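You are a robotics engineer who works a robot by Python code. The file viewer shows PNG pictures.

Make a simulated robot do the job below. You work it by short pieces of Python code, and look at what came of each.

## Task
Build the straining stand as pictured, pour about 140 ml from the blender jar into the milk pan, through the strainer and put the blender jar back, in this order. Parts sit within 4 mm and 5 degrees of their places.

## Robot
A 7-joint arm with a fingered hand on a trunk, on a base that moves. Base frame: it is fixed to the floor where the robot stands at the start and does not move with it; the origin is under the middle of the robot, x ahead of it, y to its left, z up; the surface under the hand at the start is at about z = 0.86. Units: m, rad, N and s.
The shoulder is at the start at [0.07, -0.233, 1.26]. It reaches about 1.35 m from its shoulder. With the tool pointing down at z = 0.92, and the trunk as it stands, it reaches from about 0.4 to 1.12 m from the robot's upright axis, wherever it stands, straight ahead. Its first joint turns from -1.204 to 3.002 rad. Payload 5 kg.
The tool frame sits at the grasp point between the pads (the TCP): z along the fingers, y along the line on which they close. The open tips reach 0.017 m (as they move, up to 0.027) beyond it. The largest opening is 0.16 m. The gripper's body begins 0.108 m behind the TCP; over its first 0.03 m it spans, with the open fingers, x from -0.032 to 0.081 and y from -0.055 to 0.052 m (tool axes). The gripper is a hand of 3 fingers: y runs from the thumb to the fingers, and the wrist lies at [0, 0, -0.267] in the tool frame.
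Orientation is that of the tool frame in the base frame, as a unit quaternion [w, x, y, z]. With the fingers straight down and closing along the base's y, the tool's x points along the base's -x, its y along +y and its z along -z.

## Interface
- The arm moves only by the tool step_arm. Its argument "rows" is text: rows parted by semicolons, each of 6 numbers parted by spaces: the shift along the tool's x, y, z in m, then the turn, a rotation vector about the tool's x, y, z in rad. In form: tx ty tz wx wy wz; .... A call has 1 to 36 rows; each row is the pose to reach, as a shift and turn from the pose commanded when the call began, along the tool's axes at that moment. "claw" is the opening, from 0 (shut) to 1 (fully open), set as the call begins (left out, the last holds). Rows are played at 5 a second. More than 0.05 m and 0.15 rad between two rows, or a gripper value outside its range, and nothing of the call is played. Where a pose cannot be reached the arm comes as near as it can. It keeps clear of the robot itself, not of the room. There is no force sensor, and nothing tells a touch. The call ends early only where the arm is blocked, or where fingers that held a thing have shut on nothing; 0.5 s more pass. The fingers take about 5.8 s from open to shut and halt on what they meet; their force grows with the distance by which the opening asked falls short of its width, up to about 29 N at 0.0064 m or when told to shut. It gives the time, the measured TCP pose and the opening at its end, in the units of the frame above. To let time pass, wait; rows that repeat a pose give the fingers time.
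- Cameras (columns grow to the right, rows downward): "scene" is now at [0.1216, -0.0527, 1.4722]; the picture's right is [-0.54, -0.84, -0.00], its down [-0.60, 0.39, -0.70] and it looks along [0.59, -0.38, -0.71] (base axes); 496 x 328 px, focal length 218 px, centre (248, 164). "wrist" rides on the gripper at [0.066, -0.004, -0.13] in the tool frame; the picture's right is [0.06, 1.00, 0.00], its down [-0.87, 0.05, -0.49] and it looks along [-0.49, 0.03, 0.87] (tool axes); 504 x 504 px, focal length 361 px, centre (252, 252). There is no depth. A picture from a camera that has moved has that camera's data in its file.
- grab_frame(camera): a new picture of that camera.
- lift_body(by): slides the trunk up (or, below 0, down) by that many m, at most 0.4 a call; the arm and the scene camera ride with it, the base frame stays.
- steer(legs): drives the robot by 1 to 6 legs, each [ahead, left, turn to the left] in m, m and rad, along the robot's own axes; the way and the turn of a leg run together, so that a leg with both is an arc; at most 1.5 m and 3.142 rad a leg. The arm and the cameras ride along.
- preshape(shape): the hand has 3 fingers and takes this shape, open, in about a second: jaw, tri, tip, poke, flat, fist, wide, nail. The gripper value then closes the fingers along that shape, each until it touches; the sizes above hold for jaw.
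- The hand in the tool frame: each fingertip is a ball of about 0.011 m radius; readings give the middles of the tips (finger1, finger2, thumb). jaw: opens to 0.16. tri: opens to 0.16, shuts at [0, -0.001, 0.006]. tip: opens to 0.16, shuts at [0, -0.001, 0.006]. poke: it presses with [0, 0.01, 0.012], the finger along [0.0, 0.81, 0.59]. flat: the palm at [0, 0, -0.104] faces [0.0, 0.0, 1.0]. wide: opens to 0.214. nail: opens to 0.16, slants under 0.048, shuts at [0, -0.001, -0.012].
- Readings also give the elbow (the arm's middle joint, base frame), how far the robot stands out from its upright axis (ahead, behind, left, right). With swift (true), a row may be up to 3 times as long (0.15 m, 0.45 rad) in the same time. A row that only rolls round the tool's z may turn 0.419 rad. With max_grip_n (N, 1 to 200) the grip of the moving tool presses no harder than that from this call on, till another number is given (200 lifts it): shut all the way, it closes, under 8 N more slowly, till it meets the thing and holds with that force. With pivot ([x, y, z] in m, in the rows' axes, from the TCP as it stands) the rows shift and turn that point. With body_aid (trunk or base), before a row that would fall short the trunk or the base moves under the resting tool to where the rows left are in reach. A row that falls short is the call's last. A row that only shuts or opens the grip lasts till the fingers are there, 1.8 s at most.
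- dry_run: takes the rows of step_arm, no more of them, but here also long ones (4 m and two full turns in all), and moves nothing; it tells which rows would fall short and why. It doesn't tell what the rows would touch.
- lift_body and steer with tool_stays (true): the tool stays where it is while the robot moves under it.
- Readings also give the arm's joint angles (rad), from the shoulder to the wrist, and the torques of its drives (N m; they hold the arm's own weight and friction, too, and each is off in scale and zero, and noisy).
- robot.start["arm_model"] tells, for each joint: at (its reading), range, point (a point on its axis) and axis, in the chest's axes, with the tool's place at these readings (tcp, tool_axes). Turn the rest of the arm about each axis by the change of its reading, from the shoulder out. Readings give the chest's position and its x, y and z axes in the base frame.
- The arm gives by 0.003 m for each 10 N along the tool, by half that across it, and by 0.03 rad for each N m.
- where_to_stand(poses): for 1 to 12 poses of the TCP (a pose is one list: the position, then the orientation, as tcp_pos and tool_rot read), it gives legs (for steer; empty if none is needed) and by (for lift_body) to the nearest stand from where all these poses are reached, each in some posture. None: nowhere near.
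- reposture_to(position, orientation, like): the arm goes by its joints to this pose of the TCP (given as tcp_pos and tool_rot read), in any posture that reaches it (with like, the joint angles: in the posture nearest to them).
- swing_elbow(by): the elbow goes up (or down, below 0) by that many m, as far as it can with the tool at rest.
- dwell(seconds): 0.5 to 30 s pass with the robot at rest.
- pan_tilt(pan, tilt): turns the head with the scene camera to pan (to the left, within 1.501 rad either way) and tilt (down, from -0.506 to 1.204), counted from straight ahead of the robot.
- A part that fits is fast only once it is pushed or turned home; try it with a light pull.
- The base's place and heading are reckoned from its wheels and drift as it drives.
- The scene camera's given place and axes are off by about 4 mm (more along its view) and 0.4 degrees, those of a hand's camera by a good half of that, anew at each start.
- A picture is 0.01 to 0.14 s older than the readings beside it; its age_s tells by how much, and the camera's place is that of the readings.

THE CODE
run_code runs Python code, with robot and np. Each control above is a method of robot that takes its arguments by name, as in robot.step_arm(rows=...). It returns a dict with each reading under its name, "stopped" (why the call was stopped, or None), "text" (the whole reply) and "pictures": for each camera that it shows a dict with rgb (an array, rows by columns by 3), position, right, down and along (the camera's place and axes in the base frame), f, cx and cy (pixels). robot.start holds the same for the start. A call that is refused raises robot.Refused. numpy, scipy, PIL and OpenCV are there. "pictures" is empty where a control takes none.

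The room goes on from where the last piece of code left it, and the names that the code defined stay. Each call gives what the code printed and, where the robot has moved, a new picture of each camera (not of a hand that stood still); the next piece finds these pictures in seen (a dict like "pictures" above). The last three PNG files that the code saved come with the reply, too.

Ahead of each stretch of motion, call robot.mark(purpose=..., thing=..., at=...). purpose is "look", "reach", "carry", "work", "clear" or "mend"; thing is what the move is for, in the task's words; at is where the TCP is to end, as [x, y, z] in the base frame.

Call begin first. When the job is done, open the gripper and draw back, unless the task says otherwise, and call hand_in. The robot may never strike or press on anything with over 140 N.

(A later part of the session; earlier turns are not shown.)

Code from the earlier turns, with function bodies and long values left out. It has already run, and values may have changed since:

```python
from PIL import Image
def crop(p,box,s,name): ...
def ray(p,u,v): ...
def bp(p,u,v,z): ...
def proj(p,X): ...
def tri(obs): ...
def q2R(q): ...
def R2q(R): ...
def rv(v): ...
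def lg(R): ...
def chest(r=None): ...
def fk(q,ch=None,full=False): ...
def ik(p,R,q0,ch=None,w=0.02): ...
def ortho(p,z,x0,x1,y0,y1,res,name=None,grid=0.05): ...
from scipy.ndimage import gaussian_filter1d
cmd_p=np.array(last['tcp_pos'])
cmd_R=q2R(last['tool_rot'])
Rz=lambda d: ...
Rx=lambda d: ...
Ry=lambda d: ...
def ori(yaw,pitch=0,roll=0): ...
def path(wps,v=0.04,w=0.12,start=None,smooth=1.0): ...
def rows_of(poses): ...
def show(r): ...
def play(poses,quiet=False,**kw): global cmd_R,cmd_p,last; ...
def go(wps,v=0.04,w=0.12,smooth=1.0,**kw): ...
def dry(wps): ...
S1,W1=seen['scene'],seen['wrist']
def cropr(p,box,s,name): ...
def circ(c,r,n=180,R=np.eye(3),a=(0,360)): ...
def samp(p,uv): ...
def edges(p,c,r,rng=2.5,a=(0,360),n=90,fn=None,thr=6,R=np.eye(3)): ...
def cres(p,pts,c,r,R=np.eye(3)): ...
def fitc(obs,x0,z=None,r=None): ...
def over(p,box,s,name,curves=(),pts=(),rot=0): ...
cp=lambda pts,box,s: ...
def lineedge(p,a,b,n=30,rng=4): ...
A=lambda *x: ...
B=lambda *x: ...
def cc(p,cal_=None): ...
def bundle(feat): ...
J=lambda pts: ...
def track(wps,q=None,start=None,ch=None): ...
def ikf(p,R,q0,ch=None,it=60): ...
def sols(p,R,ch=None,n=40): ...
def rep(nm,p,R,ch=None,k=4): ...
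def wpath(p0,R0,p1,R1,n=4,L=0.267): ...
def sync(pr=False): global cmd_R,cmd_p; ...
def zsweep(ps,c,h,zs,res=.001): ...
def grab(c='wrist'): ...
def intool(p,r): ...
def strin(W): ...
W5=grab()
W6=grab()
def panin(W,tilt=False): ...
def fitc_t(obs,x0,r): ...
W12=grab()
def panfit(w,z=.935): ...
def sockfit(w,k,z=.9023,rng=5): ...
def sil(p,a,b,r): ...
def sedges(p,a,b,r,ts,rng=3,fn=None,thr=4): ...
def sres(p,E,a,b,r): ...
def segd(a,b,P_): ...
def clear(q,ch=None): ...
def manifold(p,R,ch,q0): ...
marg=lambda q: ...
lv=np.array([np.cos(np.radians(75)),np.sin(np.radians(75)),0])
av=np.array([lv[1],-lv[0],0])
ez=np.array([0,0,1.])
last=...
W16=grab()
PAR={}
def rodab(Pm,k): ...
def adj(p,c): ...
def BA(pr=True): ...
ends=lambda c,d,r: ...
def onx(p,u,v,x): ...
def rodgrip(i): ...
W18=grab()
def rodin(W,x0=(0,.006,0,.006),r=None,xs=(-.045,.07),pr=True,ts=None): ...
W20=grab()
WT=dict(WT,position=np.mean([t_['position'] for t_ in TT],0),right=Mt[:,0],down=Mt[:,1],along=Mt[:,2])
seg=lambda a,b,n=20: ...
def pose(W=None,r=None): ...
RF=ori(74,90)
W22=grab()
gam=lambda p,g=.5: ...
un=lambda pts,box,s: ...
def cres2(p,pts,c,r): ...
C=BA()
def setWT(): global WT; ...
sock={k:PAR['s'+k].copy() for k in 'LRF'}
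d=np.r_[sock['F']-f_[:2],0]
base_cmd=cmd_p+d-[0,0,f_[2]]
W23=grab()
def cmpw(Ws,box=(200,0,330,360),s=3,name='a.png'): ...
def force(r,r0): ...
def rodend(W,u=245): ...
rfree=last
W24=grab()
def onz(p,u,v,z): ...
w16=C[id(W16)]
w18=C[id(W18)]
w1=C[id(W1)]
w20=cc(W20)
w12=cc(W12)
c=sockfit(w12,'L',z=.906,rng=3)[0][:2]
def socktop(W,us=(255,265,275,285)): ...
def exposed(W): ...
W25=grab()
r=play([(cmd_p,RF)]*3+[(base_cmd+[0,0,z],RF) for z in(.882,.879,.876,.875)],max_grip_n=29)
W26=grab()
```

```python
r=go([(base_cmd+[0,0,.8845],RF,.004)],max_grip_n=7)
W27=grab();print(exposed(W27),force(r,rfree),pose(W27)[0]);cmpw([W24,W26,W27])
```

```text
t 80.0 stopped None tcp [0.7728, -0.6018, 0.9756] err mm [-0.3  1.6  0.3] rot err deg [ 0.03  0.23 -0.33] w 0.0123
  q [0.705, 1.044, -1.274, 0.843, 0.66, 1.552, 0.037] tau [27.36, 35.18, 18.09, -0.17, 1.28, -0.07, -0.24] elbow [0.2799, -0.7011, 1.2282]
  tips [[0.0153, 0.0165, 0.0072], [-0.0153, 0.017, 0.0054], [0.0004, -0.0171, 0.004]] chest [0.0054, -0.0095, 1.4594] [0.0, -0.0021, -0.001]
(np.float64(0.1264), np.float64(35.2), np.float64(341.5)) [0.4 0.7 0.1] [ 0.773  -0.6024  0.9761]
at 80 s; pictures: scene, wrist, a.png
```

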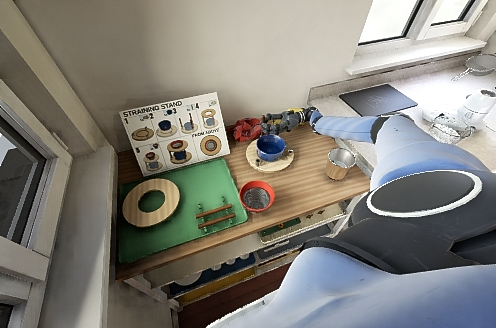

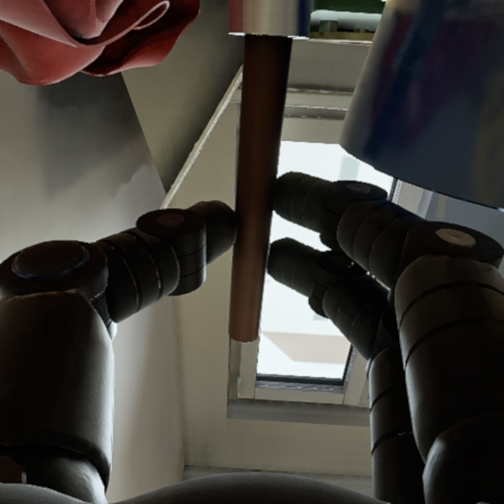

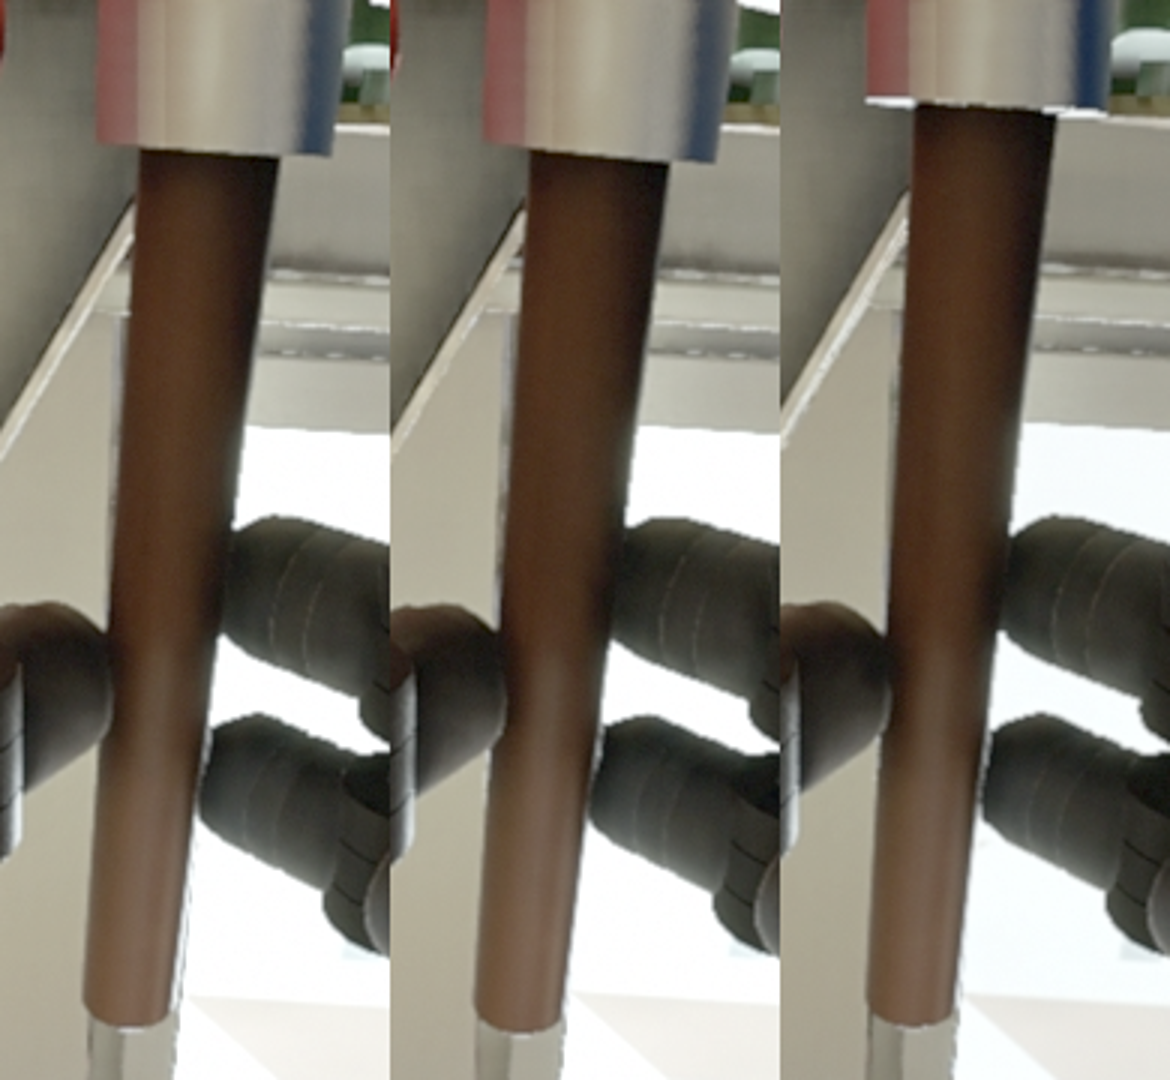

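```python
r=go([(base_cmd+[0,0,.880],RF,.003)],quiet=True)
robot.mark(purpose='clear',thing='first rod of the straining stand',at=list(map(float,base_cmd+[0,0,1.0])))
r=play([(cmd_p,RF)]*2+[(cmd_p+[0,0,.002],RF)],claw=0.25)
W28=grab();print(exposed(W28));rodin(W28)
cmpw([W24,W28])
over(gam(cc(W28)),(290,0,400,70),12,'b.png',[circ(PAR['ringo'][:3],PAR['ringo'][3],60)],rot=180)
```

```text
t 82.9 stopped None tcp [0.7746, -0.6035, 0.9732] err mm [ 1.5 -0.1  0.4] rot err deg [ 0.03  0.23 -0.33] w 0.0391
  q [0.705, 1.038, -1.271, 0.834, 0.658, 1.555, 0.033] tau [26.86, 35.28, 17.9, -0.25, 1.26, -0.11, -0.24] elbow [0.2809, -0.7016, 1.2263]
  tips [[0.0151, 0.0306, 0.0068], [-0.0152, 0.0295, 0.0078], [0.0, -0.0324, 0.0051]] chest [0.0053, -0.0095, 1.4595] [0.0, -0.0021, -0.001]
(np.float64(0.123), np.float64(44.2), np.float64(339.9))
rod y,z at tcp [3.2 6.2] at foot [2.8 2.9] res 0.1 120
at 83 s; pictures: scene, wrist, a.png, b.png
```

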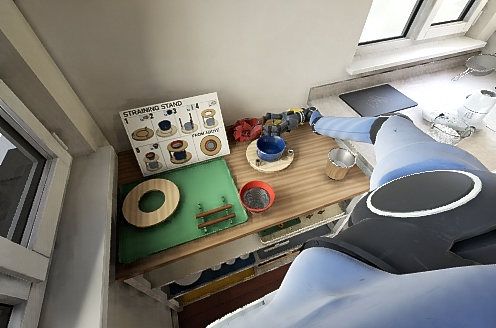

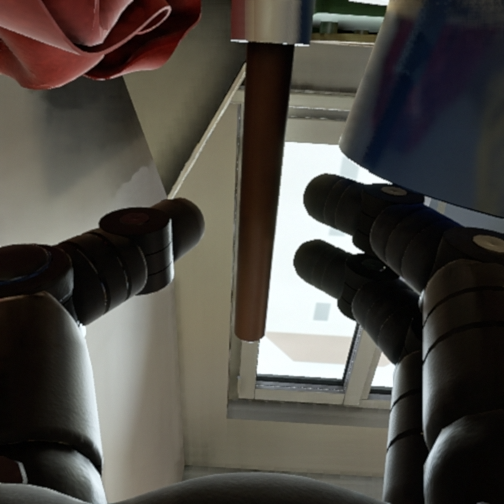

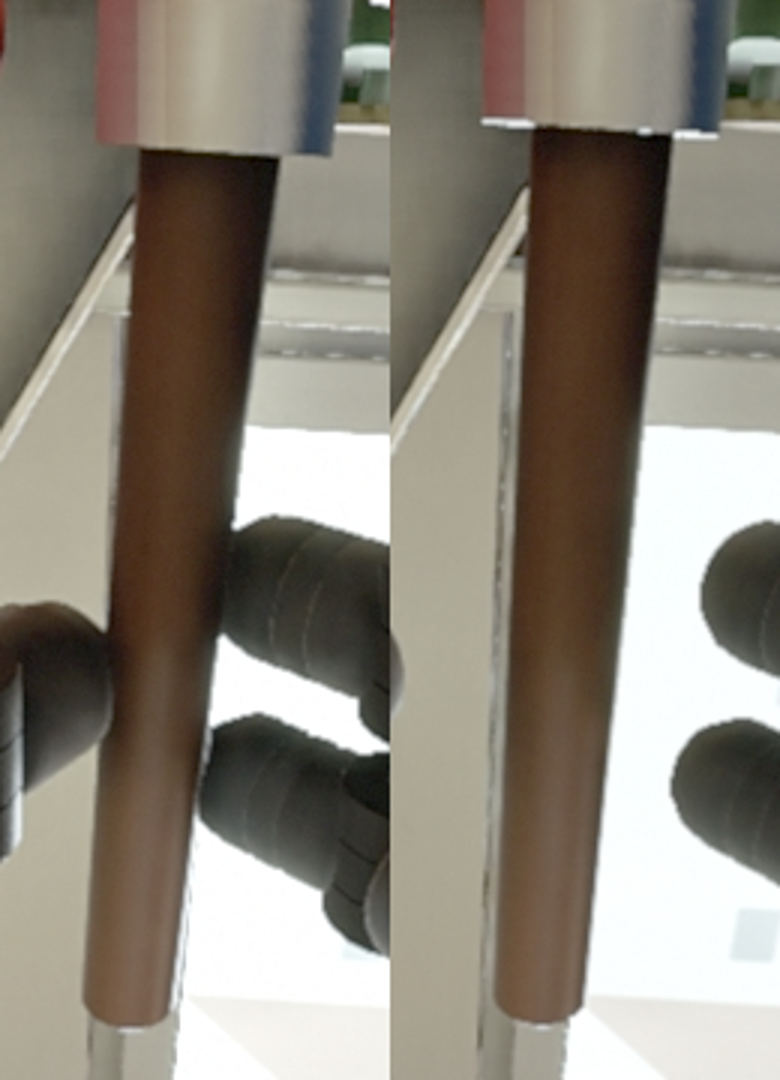

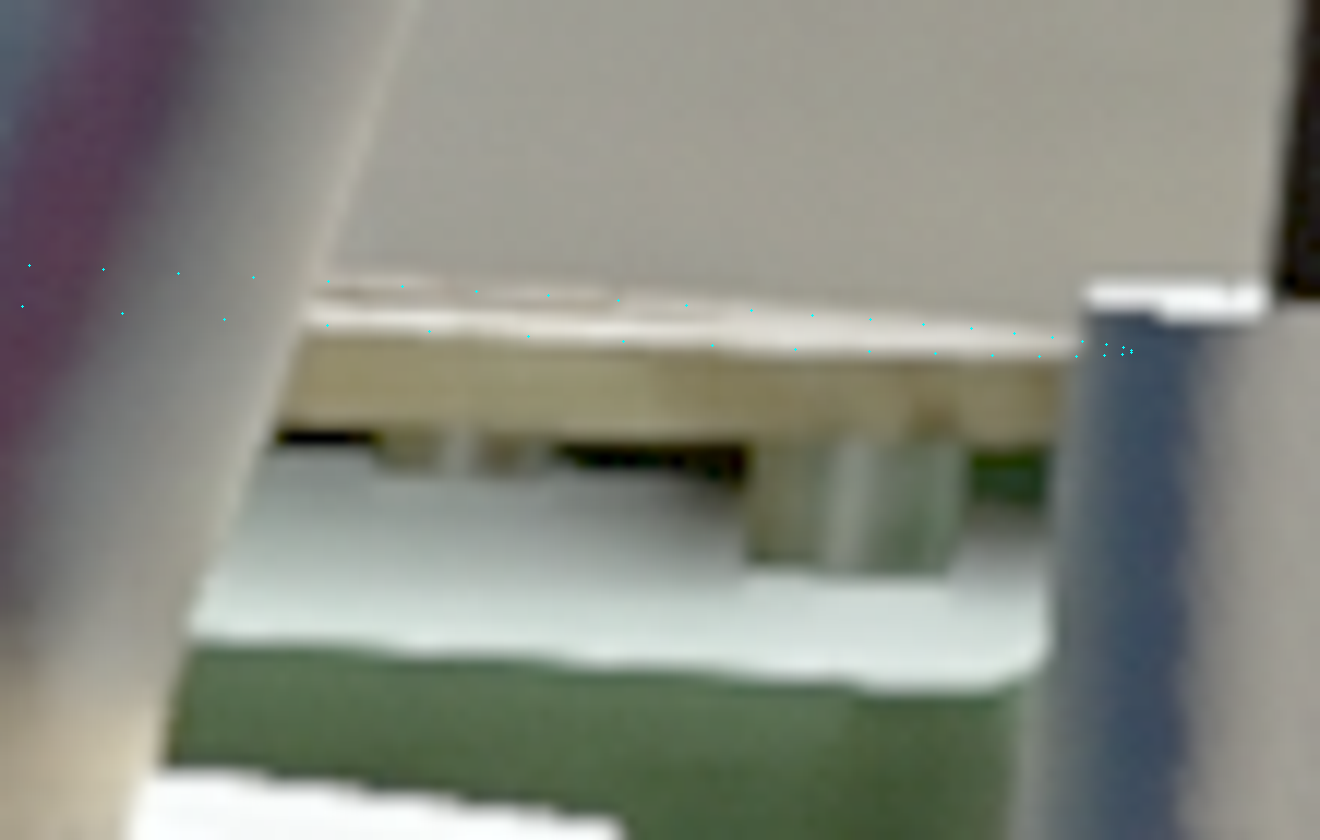

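```python
RP=ori(75)@Rx(-10)
def rodgrip(i,R): return av*PAR['rod%d'%i][0]+lv*(-.0185)+ez*.879-R@[0,0,.0062]
g=rodgrip(1,RP)
up=cmd_p*[1,1,0]+[0,0,1.10]
a=wpath(up,RF,g+[0,0,.15],RP,8);a=[(p_+[0,0,.03*np.sin(np.pi*(i+1)/8)],R_) for i,(p_,R_) in enumerate(a)]
a=[(up,RF,.025)]+a+[(g+[0,0,.035],RP,.025)]
for p_,R_ in a:print(p_.round(3),(p_+R_@[.081,0,-.125]).round(3))
d=dry(a+[(g,RP)])
if 'every row' in d['text']:
    pp=path(a,v=.04,w=.1)
    play(pp[:5],quiet=True)
    robot.mark(purpose='reach',thing='second rod of the straining stand',at=list(map(float,g)))
    r=play(pp[5:],claw=0.145)
    W29=grab();x=rodin(W29,x0=(.006,.041,.006,.041),xs=(-.0,.07));p_,R_=pose(W29);print((p_+R_@[0,x[0],x[1]])@np.array([av,lv,ez]).T,p_-cmd_p)
```

```text
Traceback (most recent call last):
  File "code53", line 8, in <module>
    for p_,R_ in a:print(p_.round(3),(p_+R_@[.081,0,-.125]).round(3))
        ^^^^^
ValueError: too many values to unpack (expected 2)
at 83 s; pictures: none, as the robot has not moved
```

```python
for w_ in a:print(w_[0].round(3),(w_[0]+w_[1]@[.081,0,-.125]).round(3))
d=dry(a+[(g,RP)])
if 'every row' in d['text']:
    robot.mark(purpose='reach',thing='second rod of the straining stand',at=list(map(float,g)))
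    r=go(a[:-1],v=.04,w=.1)
    W29a=grab()
    r=go(a[-1:],claw=0.145)
    W29=grab();x=rodin(W29,x0=(.006,.041,.006,.041),xs=(-.0,.07));p_,R_=pose(W29);print((p_+R_@[0,x[0],x[1]])@np.array([av,lv,ez]).T,p_-cmd_p)
```

```text
[ 0.773 -0.603  1.1  ] [ 0.739 -0.724  1.019]
[ 0.755 -0.522  1.084] [ 0.718 -0.655  1.029]
[ 0.733 -0.45   1.069] [ 0.696 -0.592  1.042]
[ 0.708 -0.388  1.054] [ 0.673 -0.532  1.056]
[ 0.681 -0.333  1.041] [ 0.65  -0.475  1.072]
[ 0.652 -0.285  1.031] [ 0.627 -0.42   1.089]
[ 0.622 -0.244  1.026] [ 0.604 -0.366  1.109]
[ 0.592 -0.205  1.026] [ 0.582 -0.31   1.131]
[ 0.561 -0.17   1.035] [ 0.561 -0.253  1.158]
[ 0.561 -0.17   0.92 ] [ 0.561 -0.253  1.043]
every row is in reach
fingertips at the last pose, as now bent (base frame): [[0.527, -0.176, 0.884], [0.535, -0.147, 0.884], [0.591, -0.177, 0.875]]
t 89.0 stopped None tcp [0.5605, -0.1699, 1.0365] err mm [-0.7 -0.4  1.4] rot err deg [-0.06  0.07  0.24] w 0.0392
  q [1.857, 0.672, -2.114, 2.18, -1.129, 0.154, 0.133] tau [33.73, -3.88, 20.58, -0.71, 0.01, 0.21, -0.28] elbow [0.5157, -0.5565, 1.5737]
  tips [[0.0151, 0.0306, 0.0068], [-0.0152, 0.0295, 0.0078], [0.0, -0.0324, 0.0051]] chest [0.0064, -0.0056, 1.459] [0.0, -0.0021, -0.001]
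t 91.4 stopped None tcp [0.5615, -0.1683, 0.9205] err mm [0.3 1.2 0.4] rot err deg [-0.06  0.07  0.24] w 0.0237
  q [1.695, 0.628, -2.183, 2.079, -1.037, 0.007, 0.063] tau [35.06, -1.97, 20.32, 2.0, -0.05, 0.33, -0.25] elbow [0.5416, -0.5366, 1.4951]
  tips [[0.0151, 0.0223, 0.0063], [-0.0158, 0.0223, 0.0057], [0.0004, -0.0232, 0.0052]] chest [0.0066, -0.0046, 1.4594] [0.0, -0.0021, -0.001]
rod y,z at tcp [ 7.7 16.2] at foot [  9.9 153.1] res 0.11 111
[ 0.5747 -0.0166  0.9061] [-0.0002  0.0021  0.0006]
at 91 s; pictures: scene, wrist
```

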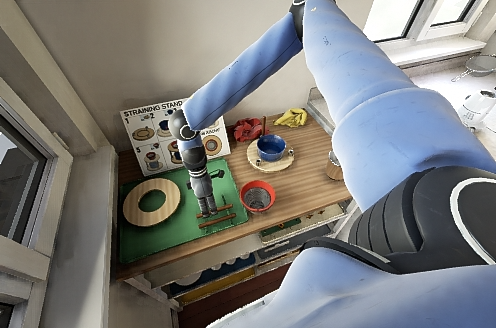

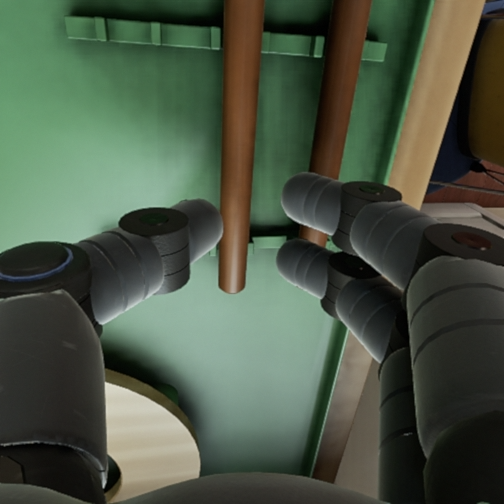

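```python
x=rodin(W29,x0=(-.006,.041,-.006,.041),xs=(-.0,.07));p_,R_=pose(W29);m=(p_+R_@[0,x[0],x[1]])@np.array([av,lv,ez]).T;print(m,PAR['rod1'])
if abs(m[0]-PAR['rod1'][0])<.002:
    e=p_-cmd_p;g_=g+av*(m[0]-PAR['rod1'][0])*.7-.7*e
    r=go([(g_,RP,.008)]);W30=grab();x=rodin(W30)
    if abs(x[0])<.004 and abs(r['tcp_pos'][2]-g[2])<.003:
        r=play([(cmd_p,cmd_R)]*3,claw=0.03,max_grip_n=7.5);W31=grab();rodin(W31);r31=last
        pg,Rg=pose(W31);print('rod centre in tool',Rg.T@(av*m[0]+lv*(-.037)+ez*.879-pg))
```

```text
rod y,z at tcp [-7.4 39.1] at foot [-7.1 41.7] res 0.11 120
[ 0.5856 -0.0166  0.8809] [ 0.5848 -0.0044]
t 93.1 stopped None tcp [0.5621, -0.171, 0.8858] err mm [0.3 0.1 1.1] rot err deg [ 0.01 -0.02  0.23] w 0.0237
  q [1.642, 0.621, -2.194, 2.039, -1.014, -0.028, 0.03] tau [34.15, -0.77, 17.76, 2.78, -0.15, 0.18, -0.24] elbow [0.5455, -0.5359, 1.4722]
  tips [[0.0151, 0.0223, 0.0063], [-0.0158, 0.0223, 0.0057], [0.0, -0.0226, 0.0054]] chest [0.0063, -0.0045, 1.4595] [0.0, -0.0021, -0.001]
rod y,z at tcp [0.9 5.5] at foot [1.3 7.2] res 0.18 120
t 94.4 stopped None tcp [0.5616, -0.1713, 0.8848] err mm [-0.2 -0.2  0.1] rot err deg [-0.06  0.07  0.24] w 0.0148
  q [1.641, 0.621, -2.196, 2.039, -1.014, -0.028, 0.028] tau [35.79, -1.29, 19.77, 3.29, -0.05, 0.2, -0.21] elbow [0.544, -0.5345, 1.4693]
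  tips [[0.0142, 0.0165, 0.0057], [-0.0155, 0.0163, 0.0065], [0.0005, -0.0184, 0.0037]] chest [0.0066, -0.0046, 1.4594] [0.0, -0.0021, -0.001]
rod y,z at tcp [0.4 2.1] at foot [2.2 7.1] res 0.4 119
rod centre in tool [ 0.0175 -0.0004  0.0063]
at 94 s; pictures: scene, wrist
```

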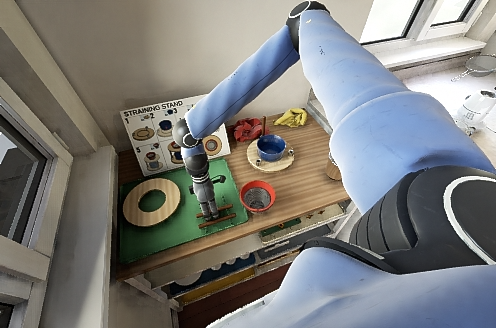

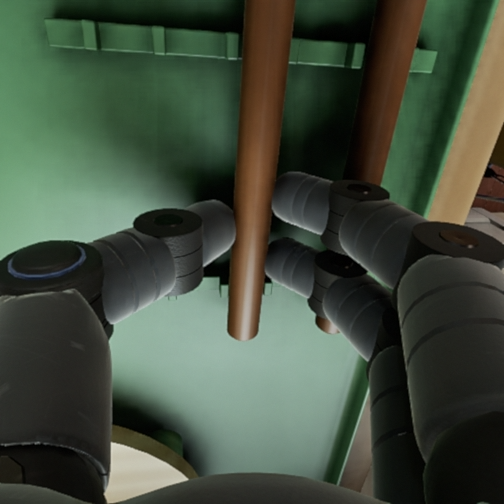

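```python
robot.mark(purpose='carry',thing='second rod of the straining stand',at=[*map(float,sock['R']),.975])
r=go([(cmd_p+[0,0,.02],RP,.008),([cmd_p[0]+.03,cmd_p[1]-.01,1.06],ori(70),.03)],max_grip_n=18)
W32=grab();x32=rodin(W32)
def plan_to(k,y,z=1.07):
    R=ori(y,90);a=wpath(cmd_p,cmd_R,np.r_[sock[k],z]-R@[0,.0009,.005],R,8)
    a=[(p_+[0,0,.035*np.sin(np.pi*(i+1)/8)],R_) for i,(p_,R_) in enumerate(a)]
    qq=np.array(last['joint angles']);mm=9
    for p_,R_ in path(a+[(a[-1][0]*[1,1,0]+[0,0,.972],R)]):
        qq,e=ikf(p_,R_,qq);mm=min(mm,marg(qq))
    print(k,y,'end',qq.round(2),'clear',round(clear(qq),3),'min margin',round(mm,2),'elbow',fk(qq,None,True)[2][3].round(2),'feet',[(p_+R_@[.093,0,0]).round(2) for p_,R_ in a])
    d=dry(a+[(a[-1][0]*[1,1,0]+[0,0,.966],R)]);return a
for y in(-20,-15,85):plan_to('R',y)
cmpw([W20,W31,W32])
```

```text
t 96.9 stopped None tcp [0.5916, -0.179, 1.0599] err mm [-0.2  2.1 -0.1] rot err deg [0.06 0.32 0.05] w 0.0131
  q [1.906, 0.672, -2.108, 2.22, -1.162, 0.019, 0.258] tau [33.91, -5.14, 20.46, -1.37, -0.14, -0.06, -0.21] elbow [0.5122, -0.5605, 1.5931]
  tips [[0.0145, 0.0161, 0.0064], [-0.0155, 0.0163, 0.0065], [-0.0006, -0.0157, 0.0045]] chest [0.0065, -0.0047, 1.4594] [0.0, -0.0021, -0.001]
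rod y,z at tcp [0.9 3.6] at foot [2.1 5.5] res 0.15 120
R -20 end [ 0.27  1.31 -1.47  1.92  1.47 -0.47 -0.65] clear 0.099 min margin 0.0 elbow [ 0.13 -0.76  1.29] feet [array([ 0.57, -0.29,  1.03]), array([ 0.59, -0.31,  1.01]), array([ 0.6 , -0.35,  1.  ]), array([ 0.62, -0.39,  0.99]), array([ 0.63, -0.44,  0.99]), array([ 0.63, -0.5 ,  0.99]), array([ 0.62, -0.57,  0.98]), array([ 0.6 , -0.64,  0.98])]
every row is in reach
fingertips at the last pose, as now bent (base frame): [[0.615, -0.629, 0.951], [0.615, -0.629, 0.981], [0.602, -0.658, 0.966]]
R -15 end [ 0.52  1.35 -1.78  1.9   1.47 -0.42 -0.56] clear 0.085 min margin 0.0 elbow [ 0.15 -0.77  1.32] feet [array([ 0.57, -0.29,  1.03]), array([ 0.58, -0.32,  1.01]), array([ 0.6 , -0.35,  1.  ]), array([ 0.61, -0.39,  0.99]), array([ 0.62, -0.44,  0.99]), array([ 0.63, -0.5 ,  0.98]), array([ 0.62, -0.57,  0.98]), array([ 0.6 , -0.64,  0.98])]
every row is in reach
fingertips at the last pose, as now bent (base frame): [[0.613, -0.628, 0.951], [0.613, -0.628, 0.981], [0.603, -0.658, 0.966]]
R 85 end [ 0.63  1.24 -1.32  1.    0.13  1.75 -0.58] clear 0.12 min margin 0.26 elbow [ 0.21 -0.75  1.29] feet [array([ 0.57, -0.31,  1.03]), array([ 0.58, -0.35,  1.01]), array([ 0.59, -0.38,  0.99]), array([ 0.6 , -0.42,  0.98]), array([ 0.61, -0.47,  0.97]), array([ 0.61, -0.52,  0.97]), array([ 0.61, -0.58,  0.97]), array([ 0.61, -0.65,  0.98])]
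every row is in reach
fingertips at the last pose, as now bent (base frame): [[0.594, -0.64, 0.951], [0.594, -0.64, 0.981], [0.625, -0.645, 0.966]]
at 97 s; pictures: scene, wrist, a.png
```

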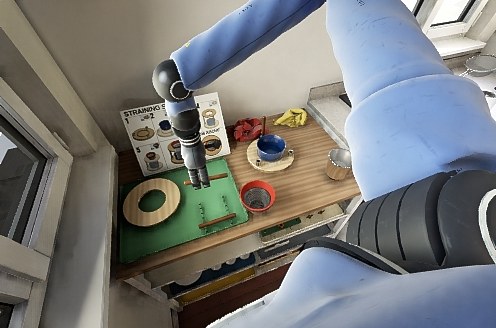

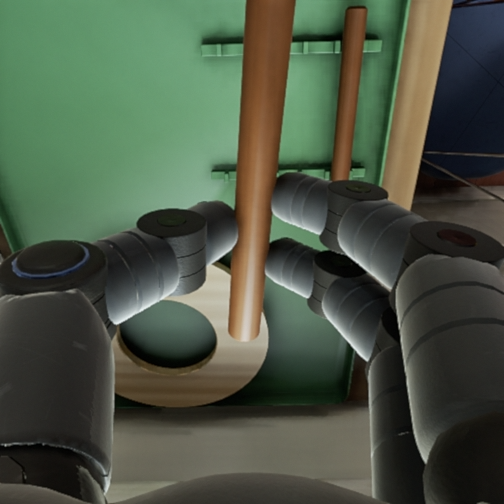

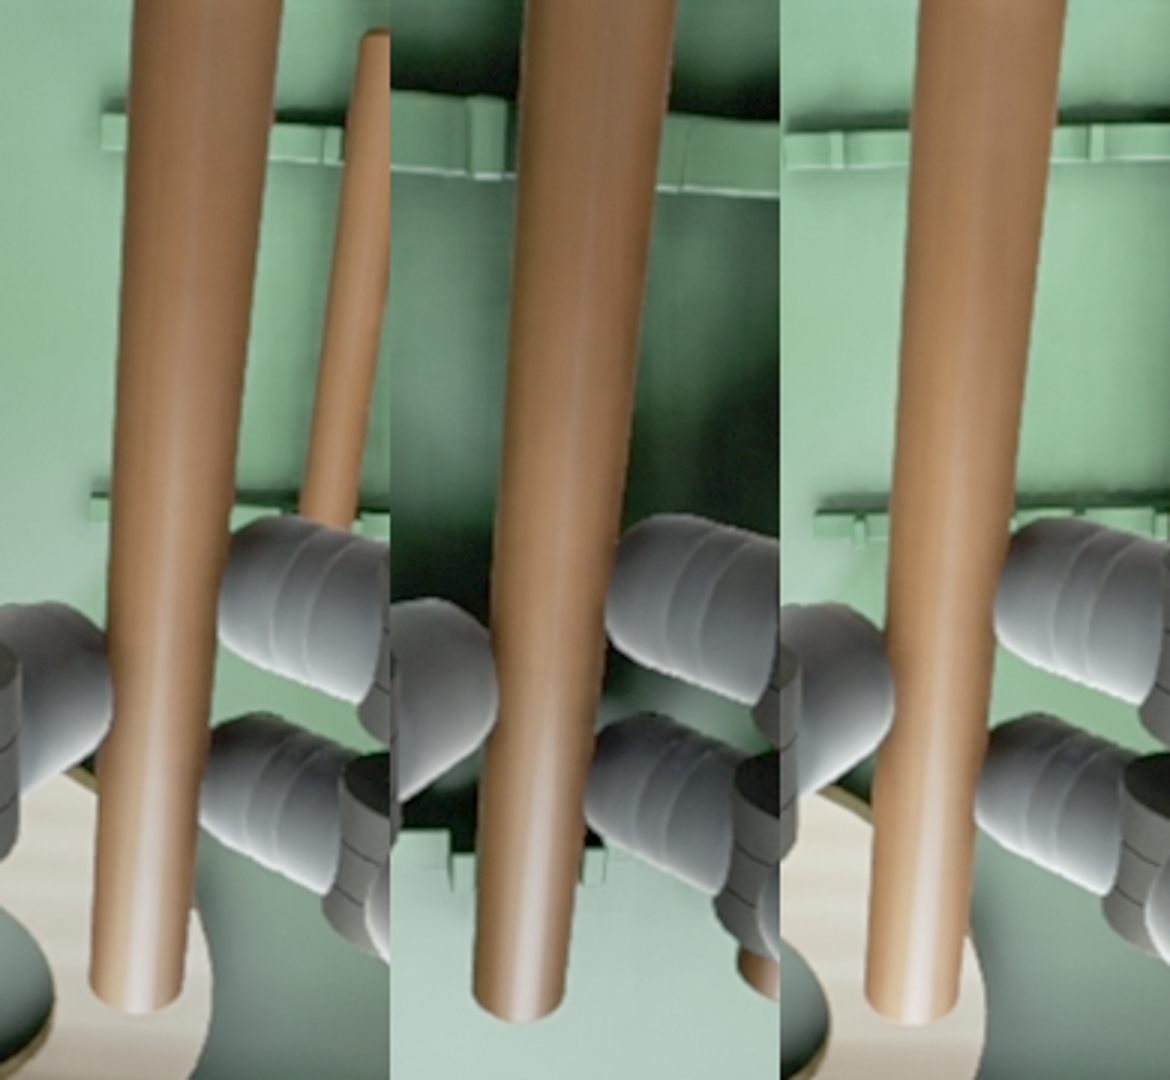

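```python
def upright(R,dvec):
    d=R@np.array(dvec);d/=np.linalg.norm(d);c=np.cross(d,-ez);return rv(c)@R
foot=np.array([.0925,.002,.006]);RF=upright(ori(85,90),[.093,.0011,.0005])
tp=np.r_[sock['R'],.916]-RF@foot
a=wpath(cmd_p,cmd_R,tp+[0,0,.06],RF,8);a=[(p_+[0,0,.04*np.sin(np.pi*(i+1)/8)],R_) for i,(p_,R_) in enumerate(a)]
r=go(a,v=.035,w=.09);qq=np.array(r['joint angles'])
for z in np.linspace(cmd_p[2],.97,10):qq,e=ikf(np.array([*cmd_p[:2],z]),RF,qq)
print(qq,clear(qq))
if clear(qq)>.085:
    r=go([(tp,RF)],v=.015)
    W33=grab();p_,R_=pose(W33);print('foot',p_+R_@foot,'socket',sock['R'],clear(np.array(r['joint angles'])));rodin(W33)
    cmpw([W32,W33]);over(gam(cc(W33)),(0,0,504,130),3,'b.png',[circ(PAR['pan'][:3],PAR['pan'][3],100),circ(PAR['ringo'][:3],PAR['ringo'][3],40)],rot=180)
```

```text
t 102.0 stopped None tcp [0.6097, -0.6483, 1.0664] err mm [ 0.7 -0.2 -2.1] rot err deg [-0.12  0.1   0.18] w 0.0132
  q [0.794, 1.386, -1.393, 1.213, -0.045, 1.669, -0.663] tau [19.55, 36.5, 22.04, -1.86, 0.84, 0.95, -0.26] elbow [0.1722, -0.7758, 1.3713]
  tips [[0.0145, 0.0161, 0.0064], [-0.0155, 0.0163, 0.0065], [-0.0006, -0.0157, 0.0045]] chest [0.0044, -0.0117, 1.4636] [0.0, -0.0021, -0.001]
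[ 0.7082  1.2436 -1.4131  1.0134 -0.0092  1.7347 -0.7367] 0.13080721178850532
t 103.6 stopped None tcp [0.6073, -0.6491, 1.0089] err mm [-1.7 -1.   0.4] rot err deg [-0.06  0.04  0.13] w 0.0132
  q [0.74, 1.312, -1.407, 1.114, -0.01, 1.698, -0.696] tau [21.0, 38.64, 19.49, -2.06, 0.84, 0.83, -0.17] elbow [0.1926, -0.7675, 1.3336]
  tips [[0.0145, 0.0161, 0.0064], [-0.0155, 0.0163, 0.0065], [-0.0006, -0.0157, 0.0045]] chest [0.0045, -0.0117, 1.4636] [0.0, -0.0021, -0.001]
foot [ 0.6073 -0.6429  0.9162] socket [ 0.6085 -0.6426] 0.13776387831435227
rod y,z at tcp [1.  7.3] at foot [2.  7.1] res 0.17 120
at 104 s; pictures: scene, wrist, a.png, b.png
```

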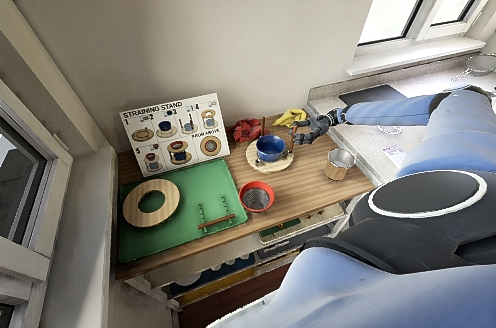

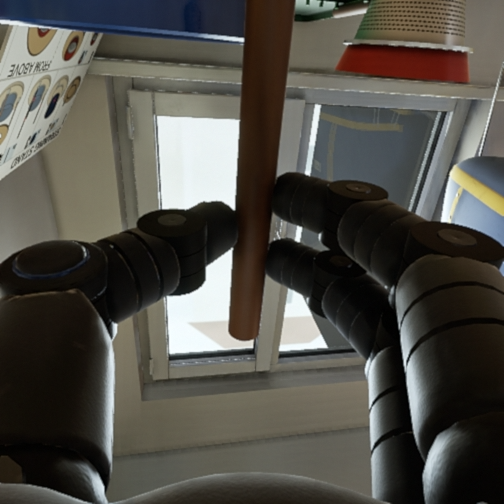

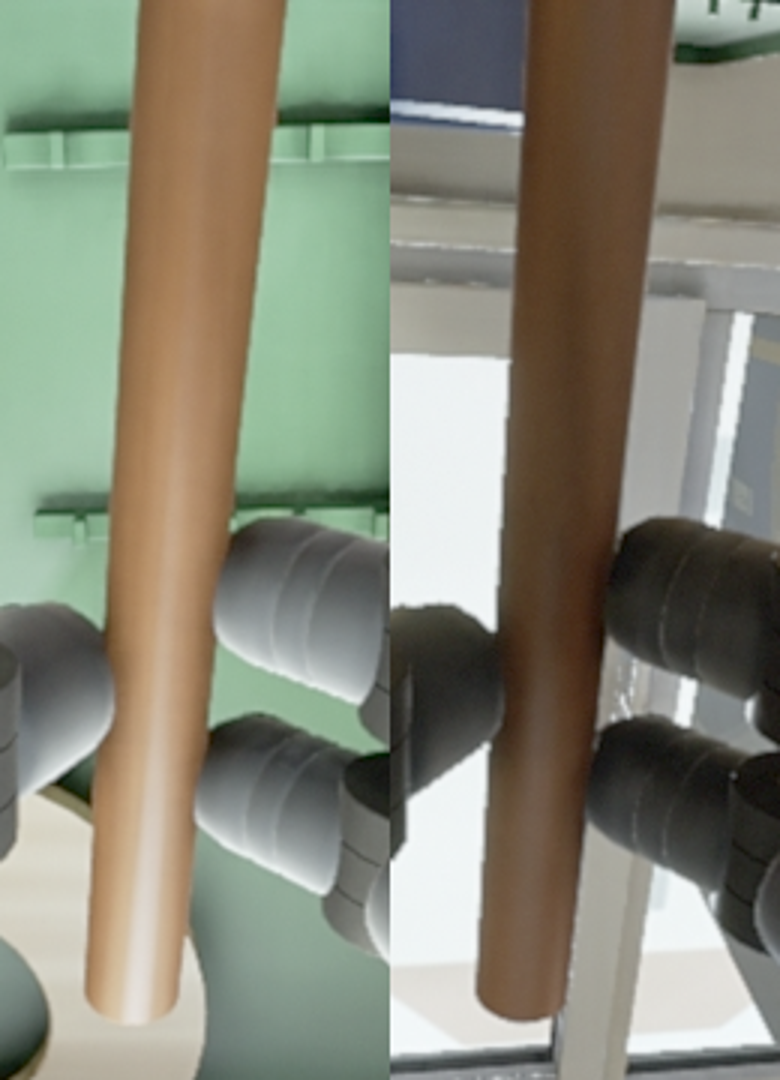

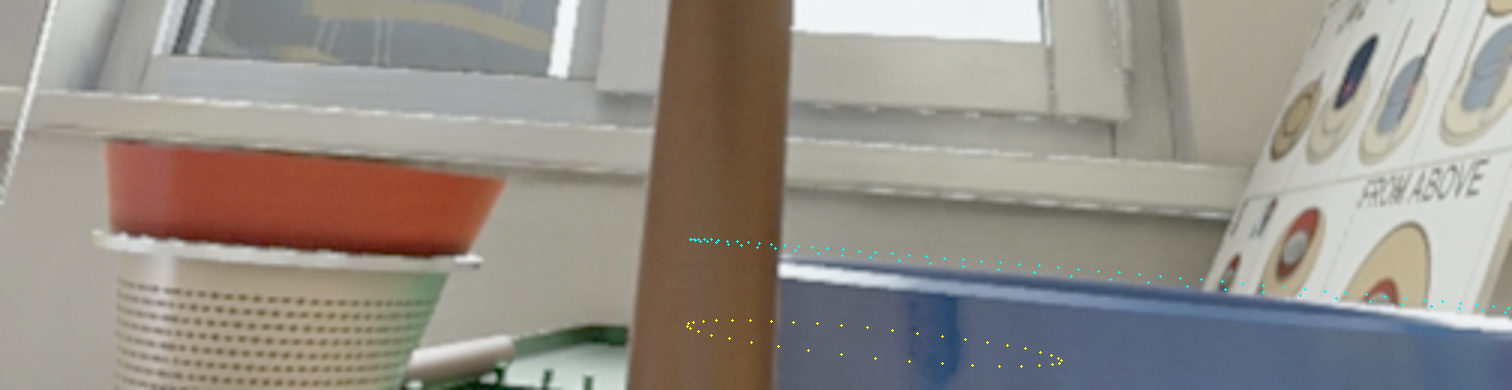

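```python
ims=[]
for W in(W23,W25,W28):
    over(gam(cc(W)),(324,70,504,230),3,'t.png',[circ(PAR['pan'][:3],PAR['pan'][3],200)],rot=180);ims.append(np.array(Image.open('t.png')))
Image.fromarray(np.hstack(ims)).save('a.png')
w5,w6=cc(W5),cc(W6);x=np.array([.481,-.345,.954,.0685])
for k in range(3):x,e,n=fitc([(w,edges(w,x[:3],x[3],6-k,fn=(-1,1,0))) for w in(w5,w6)],x,r=.0685)
print(x,e,n);str_park=x
w33=cc(W33)
over(gam(w33),(320,0,504,100),7,'b.png',[circ(x[:3],x[3],100)],rot=180)
over(gam(w33),(0,0,130,110),8,'c.png',[np.array([PAR['cardline'],PAR['above']])],pts=proj(w33,np.array([PAR['cardline'],PAR['above']])),rot=180)
print(w33['position'],np.array(last['tcp_pos'])+q2R(last['tool_rot'])@WT['position'])
```

```text
[ 0.4797 -0.3414  0.9532  0.0685] 0.82 180
[ 0.6007 -0.7814  0.9418] [ 0.5997 -0.783   0.9419]
at 104 s; pictures: a.png, b.png, c.png
```

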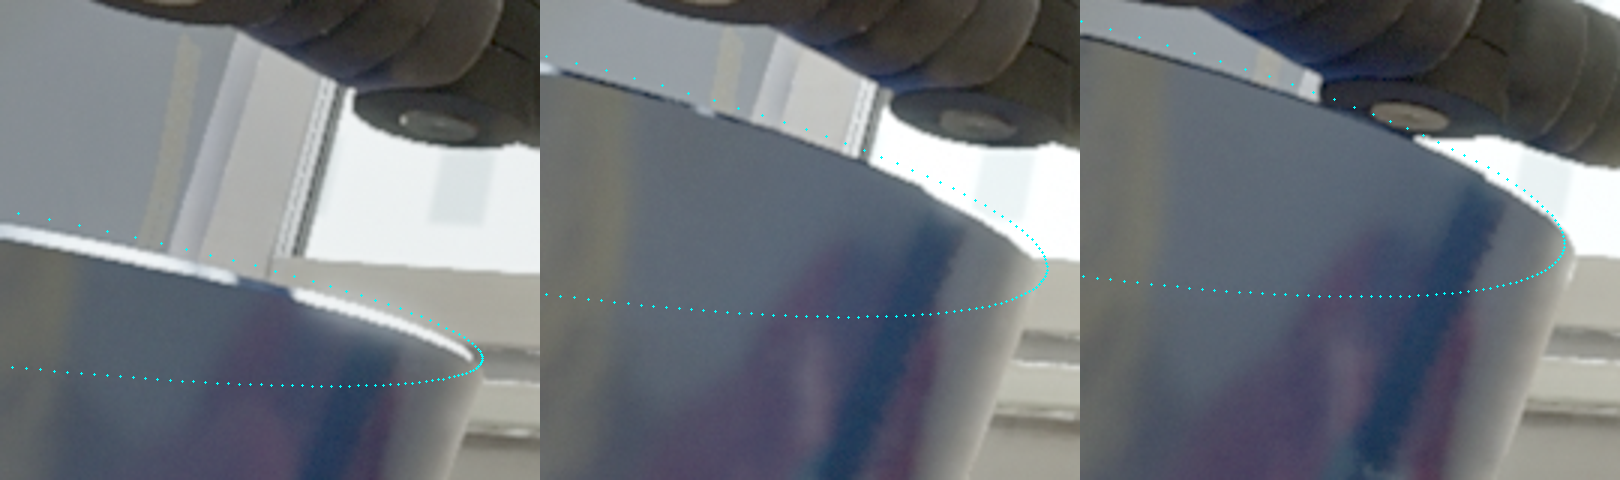

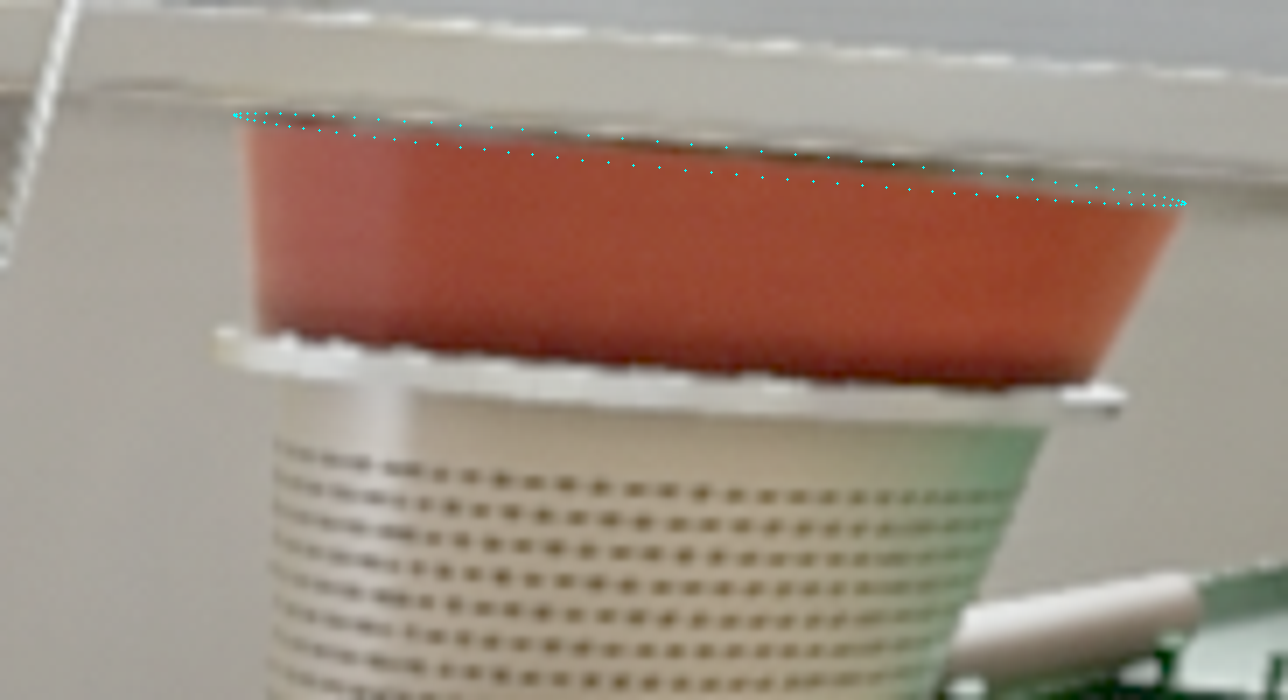

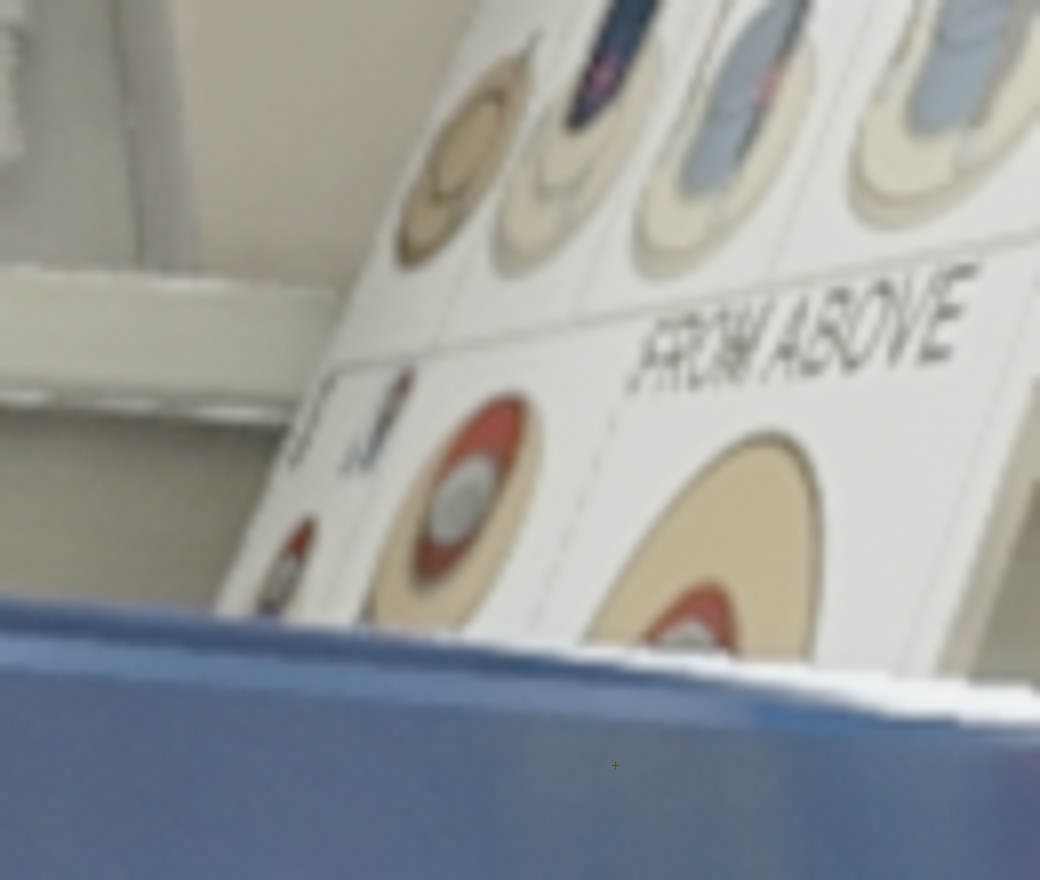

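```python
p_,R_=pose(W33);f_=p_+R_@foot
d=np.r_[sock['R']-f_[:2],0]*.7;base_cmd=cmd_p+d-[0,0,f_[2]];rfree=last
robot.mark(purpose='work',thing='second rod into the right socket',at=list(map(float,base_cmd+[0,0,.882])))
r=go([(base_cmd+[0,0,.911],RF,.004),(base_cmd+[0,0,.897],RF,.004)])
W34=grab();p_,R_=pose(W34);F_=force(r,rfree);print('foot',p_+R_@foot,F_,rodend(W33),rodend(W34))
if F_[2]<3 and abs(rodend(W34)-rodend(W33))<3:
    r=go([(base_cmd+[0,0,.876],RF,.004)],max_grip_n=29)
    W35=grab();print(exposed(W35),force(r,rfree),pose(W35)[0]);cmpw([W33,W34,W35])
```

```text
t 105.4 stopped None tcp [0.61, -0.648, 0.9889] err mm [ 0.2 -0.1 -0.4] rot err deg [-0.17  0.16  0.13] w 0.0133
  q [0.73, 1.285, -1.415, 1.077, 0.003, 1.705, -0.702] tau [21.56, 38.38, 19.19, -1.82, 0.87, 0.76, -0.2] elbow [0.2054, -0.7614, 1.323]
  tips [[0.0145, 0.0161, 0.0064], [-0.0155, 0.0163, 0.0065], [-0.0006, -0.0157, 0.0045]] chest [0.0046, -0.0117, 1.4636] [0.0, -0.0021, -0.001]
foot [ 0.6099 -0.6422  0.897 ] [-0.5 -0.4 -0.1] 339.8 338.7
t 107.3 stopped None tcp [0.6093, -0.6473, 0.9719] err mm [-0.5  0.6  3.6] rot err deg [-0.12 -0.02  0.07] w 0.0124
  q [0.714, 1.257, -1.415, 1.037, 0.014, 1.721, -0.71] tau [15.42, 32.55, 10.43, -3.47, 0.31, -1.09, -0.25] elbow [0.2096, -0.7562, 1.3087]
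  tips [[0.0145, 0.0161, 0.0064], [-0.0155, 0.0163, 0.0065], [-0.0006, -0.0157, 0.0045]] chest [0.0031, -0.0101, 1.4632] [0.0, -0.0021, -0.001]
(np.float64(0.1217), np.float64(46.9), np.float64(338.9)) [ 1.3 -1.2 13.1] [ 0.6094 -0.6472  0.9723]
at 107 s; pictures: scene, wrist, a.png
```

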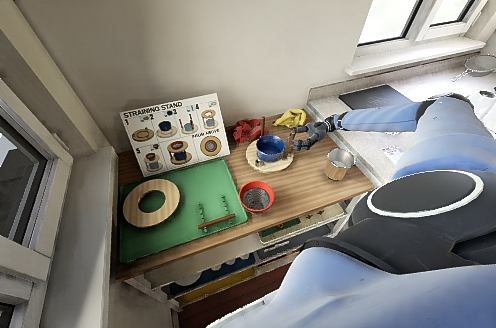

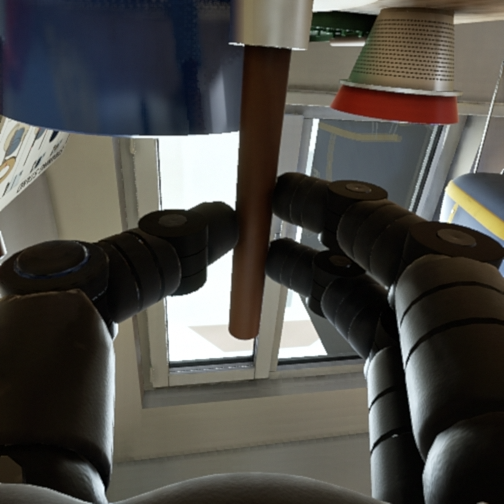

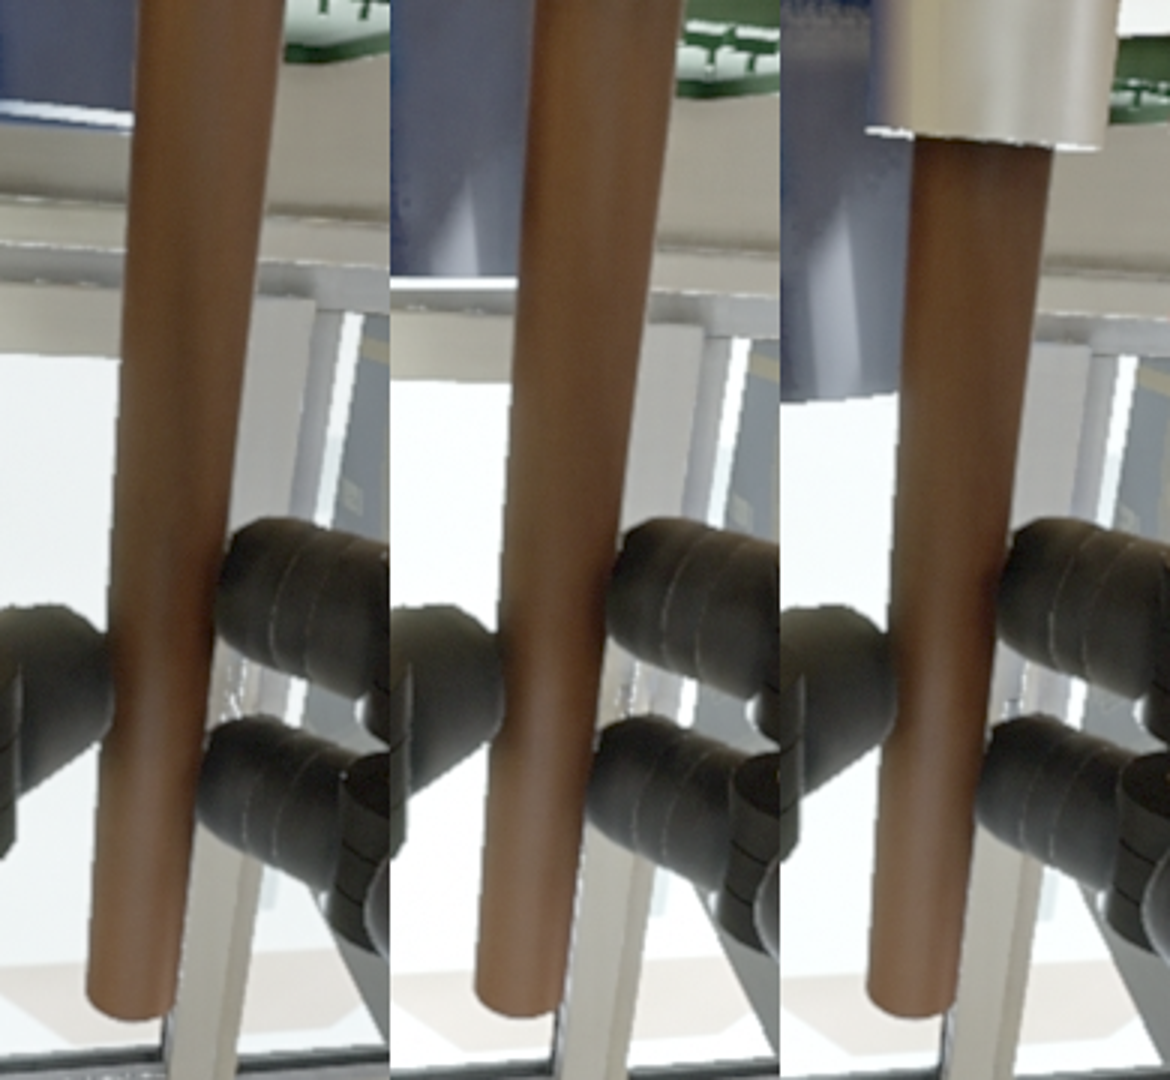

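```python
r=go([(base_cmd+[0,0,.8715],RF,.003)],quiet=True)
W36=grab();print(exposed(W36),force(r,rfree),pose(W36)[0])
zc=pose(W36)[0][2]+.0045
r=go([(cmd_p*[1,1,0]+[0,0,zc],RF,.003)])
W37=grab();print(exposed(W37),force(r,rfree),pose(W37)[0]);cmpw([W35,W36,W37])
```

```text
(np.float64(0.1222), np.float64(72.9), np.float64(350.5)) [-0.2  0.8  8.7] [ 0.6109 -0.6474  0.9654]
t 109.8 stopped None tcp [0.6098, -0.6466, 0.9691] err mm [-0.   1.3 -0.8] rot err deg [-0.18 -0.07  0.13] w 0.0121
  q [0.71, 1.258, -1.414, 1.04, 0.017, 1.717, -0.712] tau [21.2, 38.29, 17.89, -2.57, 0.77, 1.11, -0.09] elbow [0.2123, -0.7545, 1.3111]
  tips [[0.0145, 0.0161, 0.0064], [-0.0155, 0.0163, 0.0065], [-0.0006, -0.0157, 0.0045]] chest [0.0048, -0.0099, 1.4633] [0.0, -0.0021, -0.001]
(np.float64(0.1258), np.float64(58.4), np.float64(349.9)) [1.4 0.2 0.2] [ 0.6096 -0.6465  0.9706]
at 110 s; pictures: scene, wrist, a.png
```

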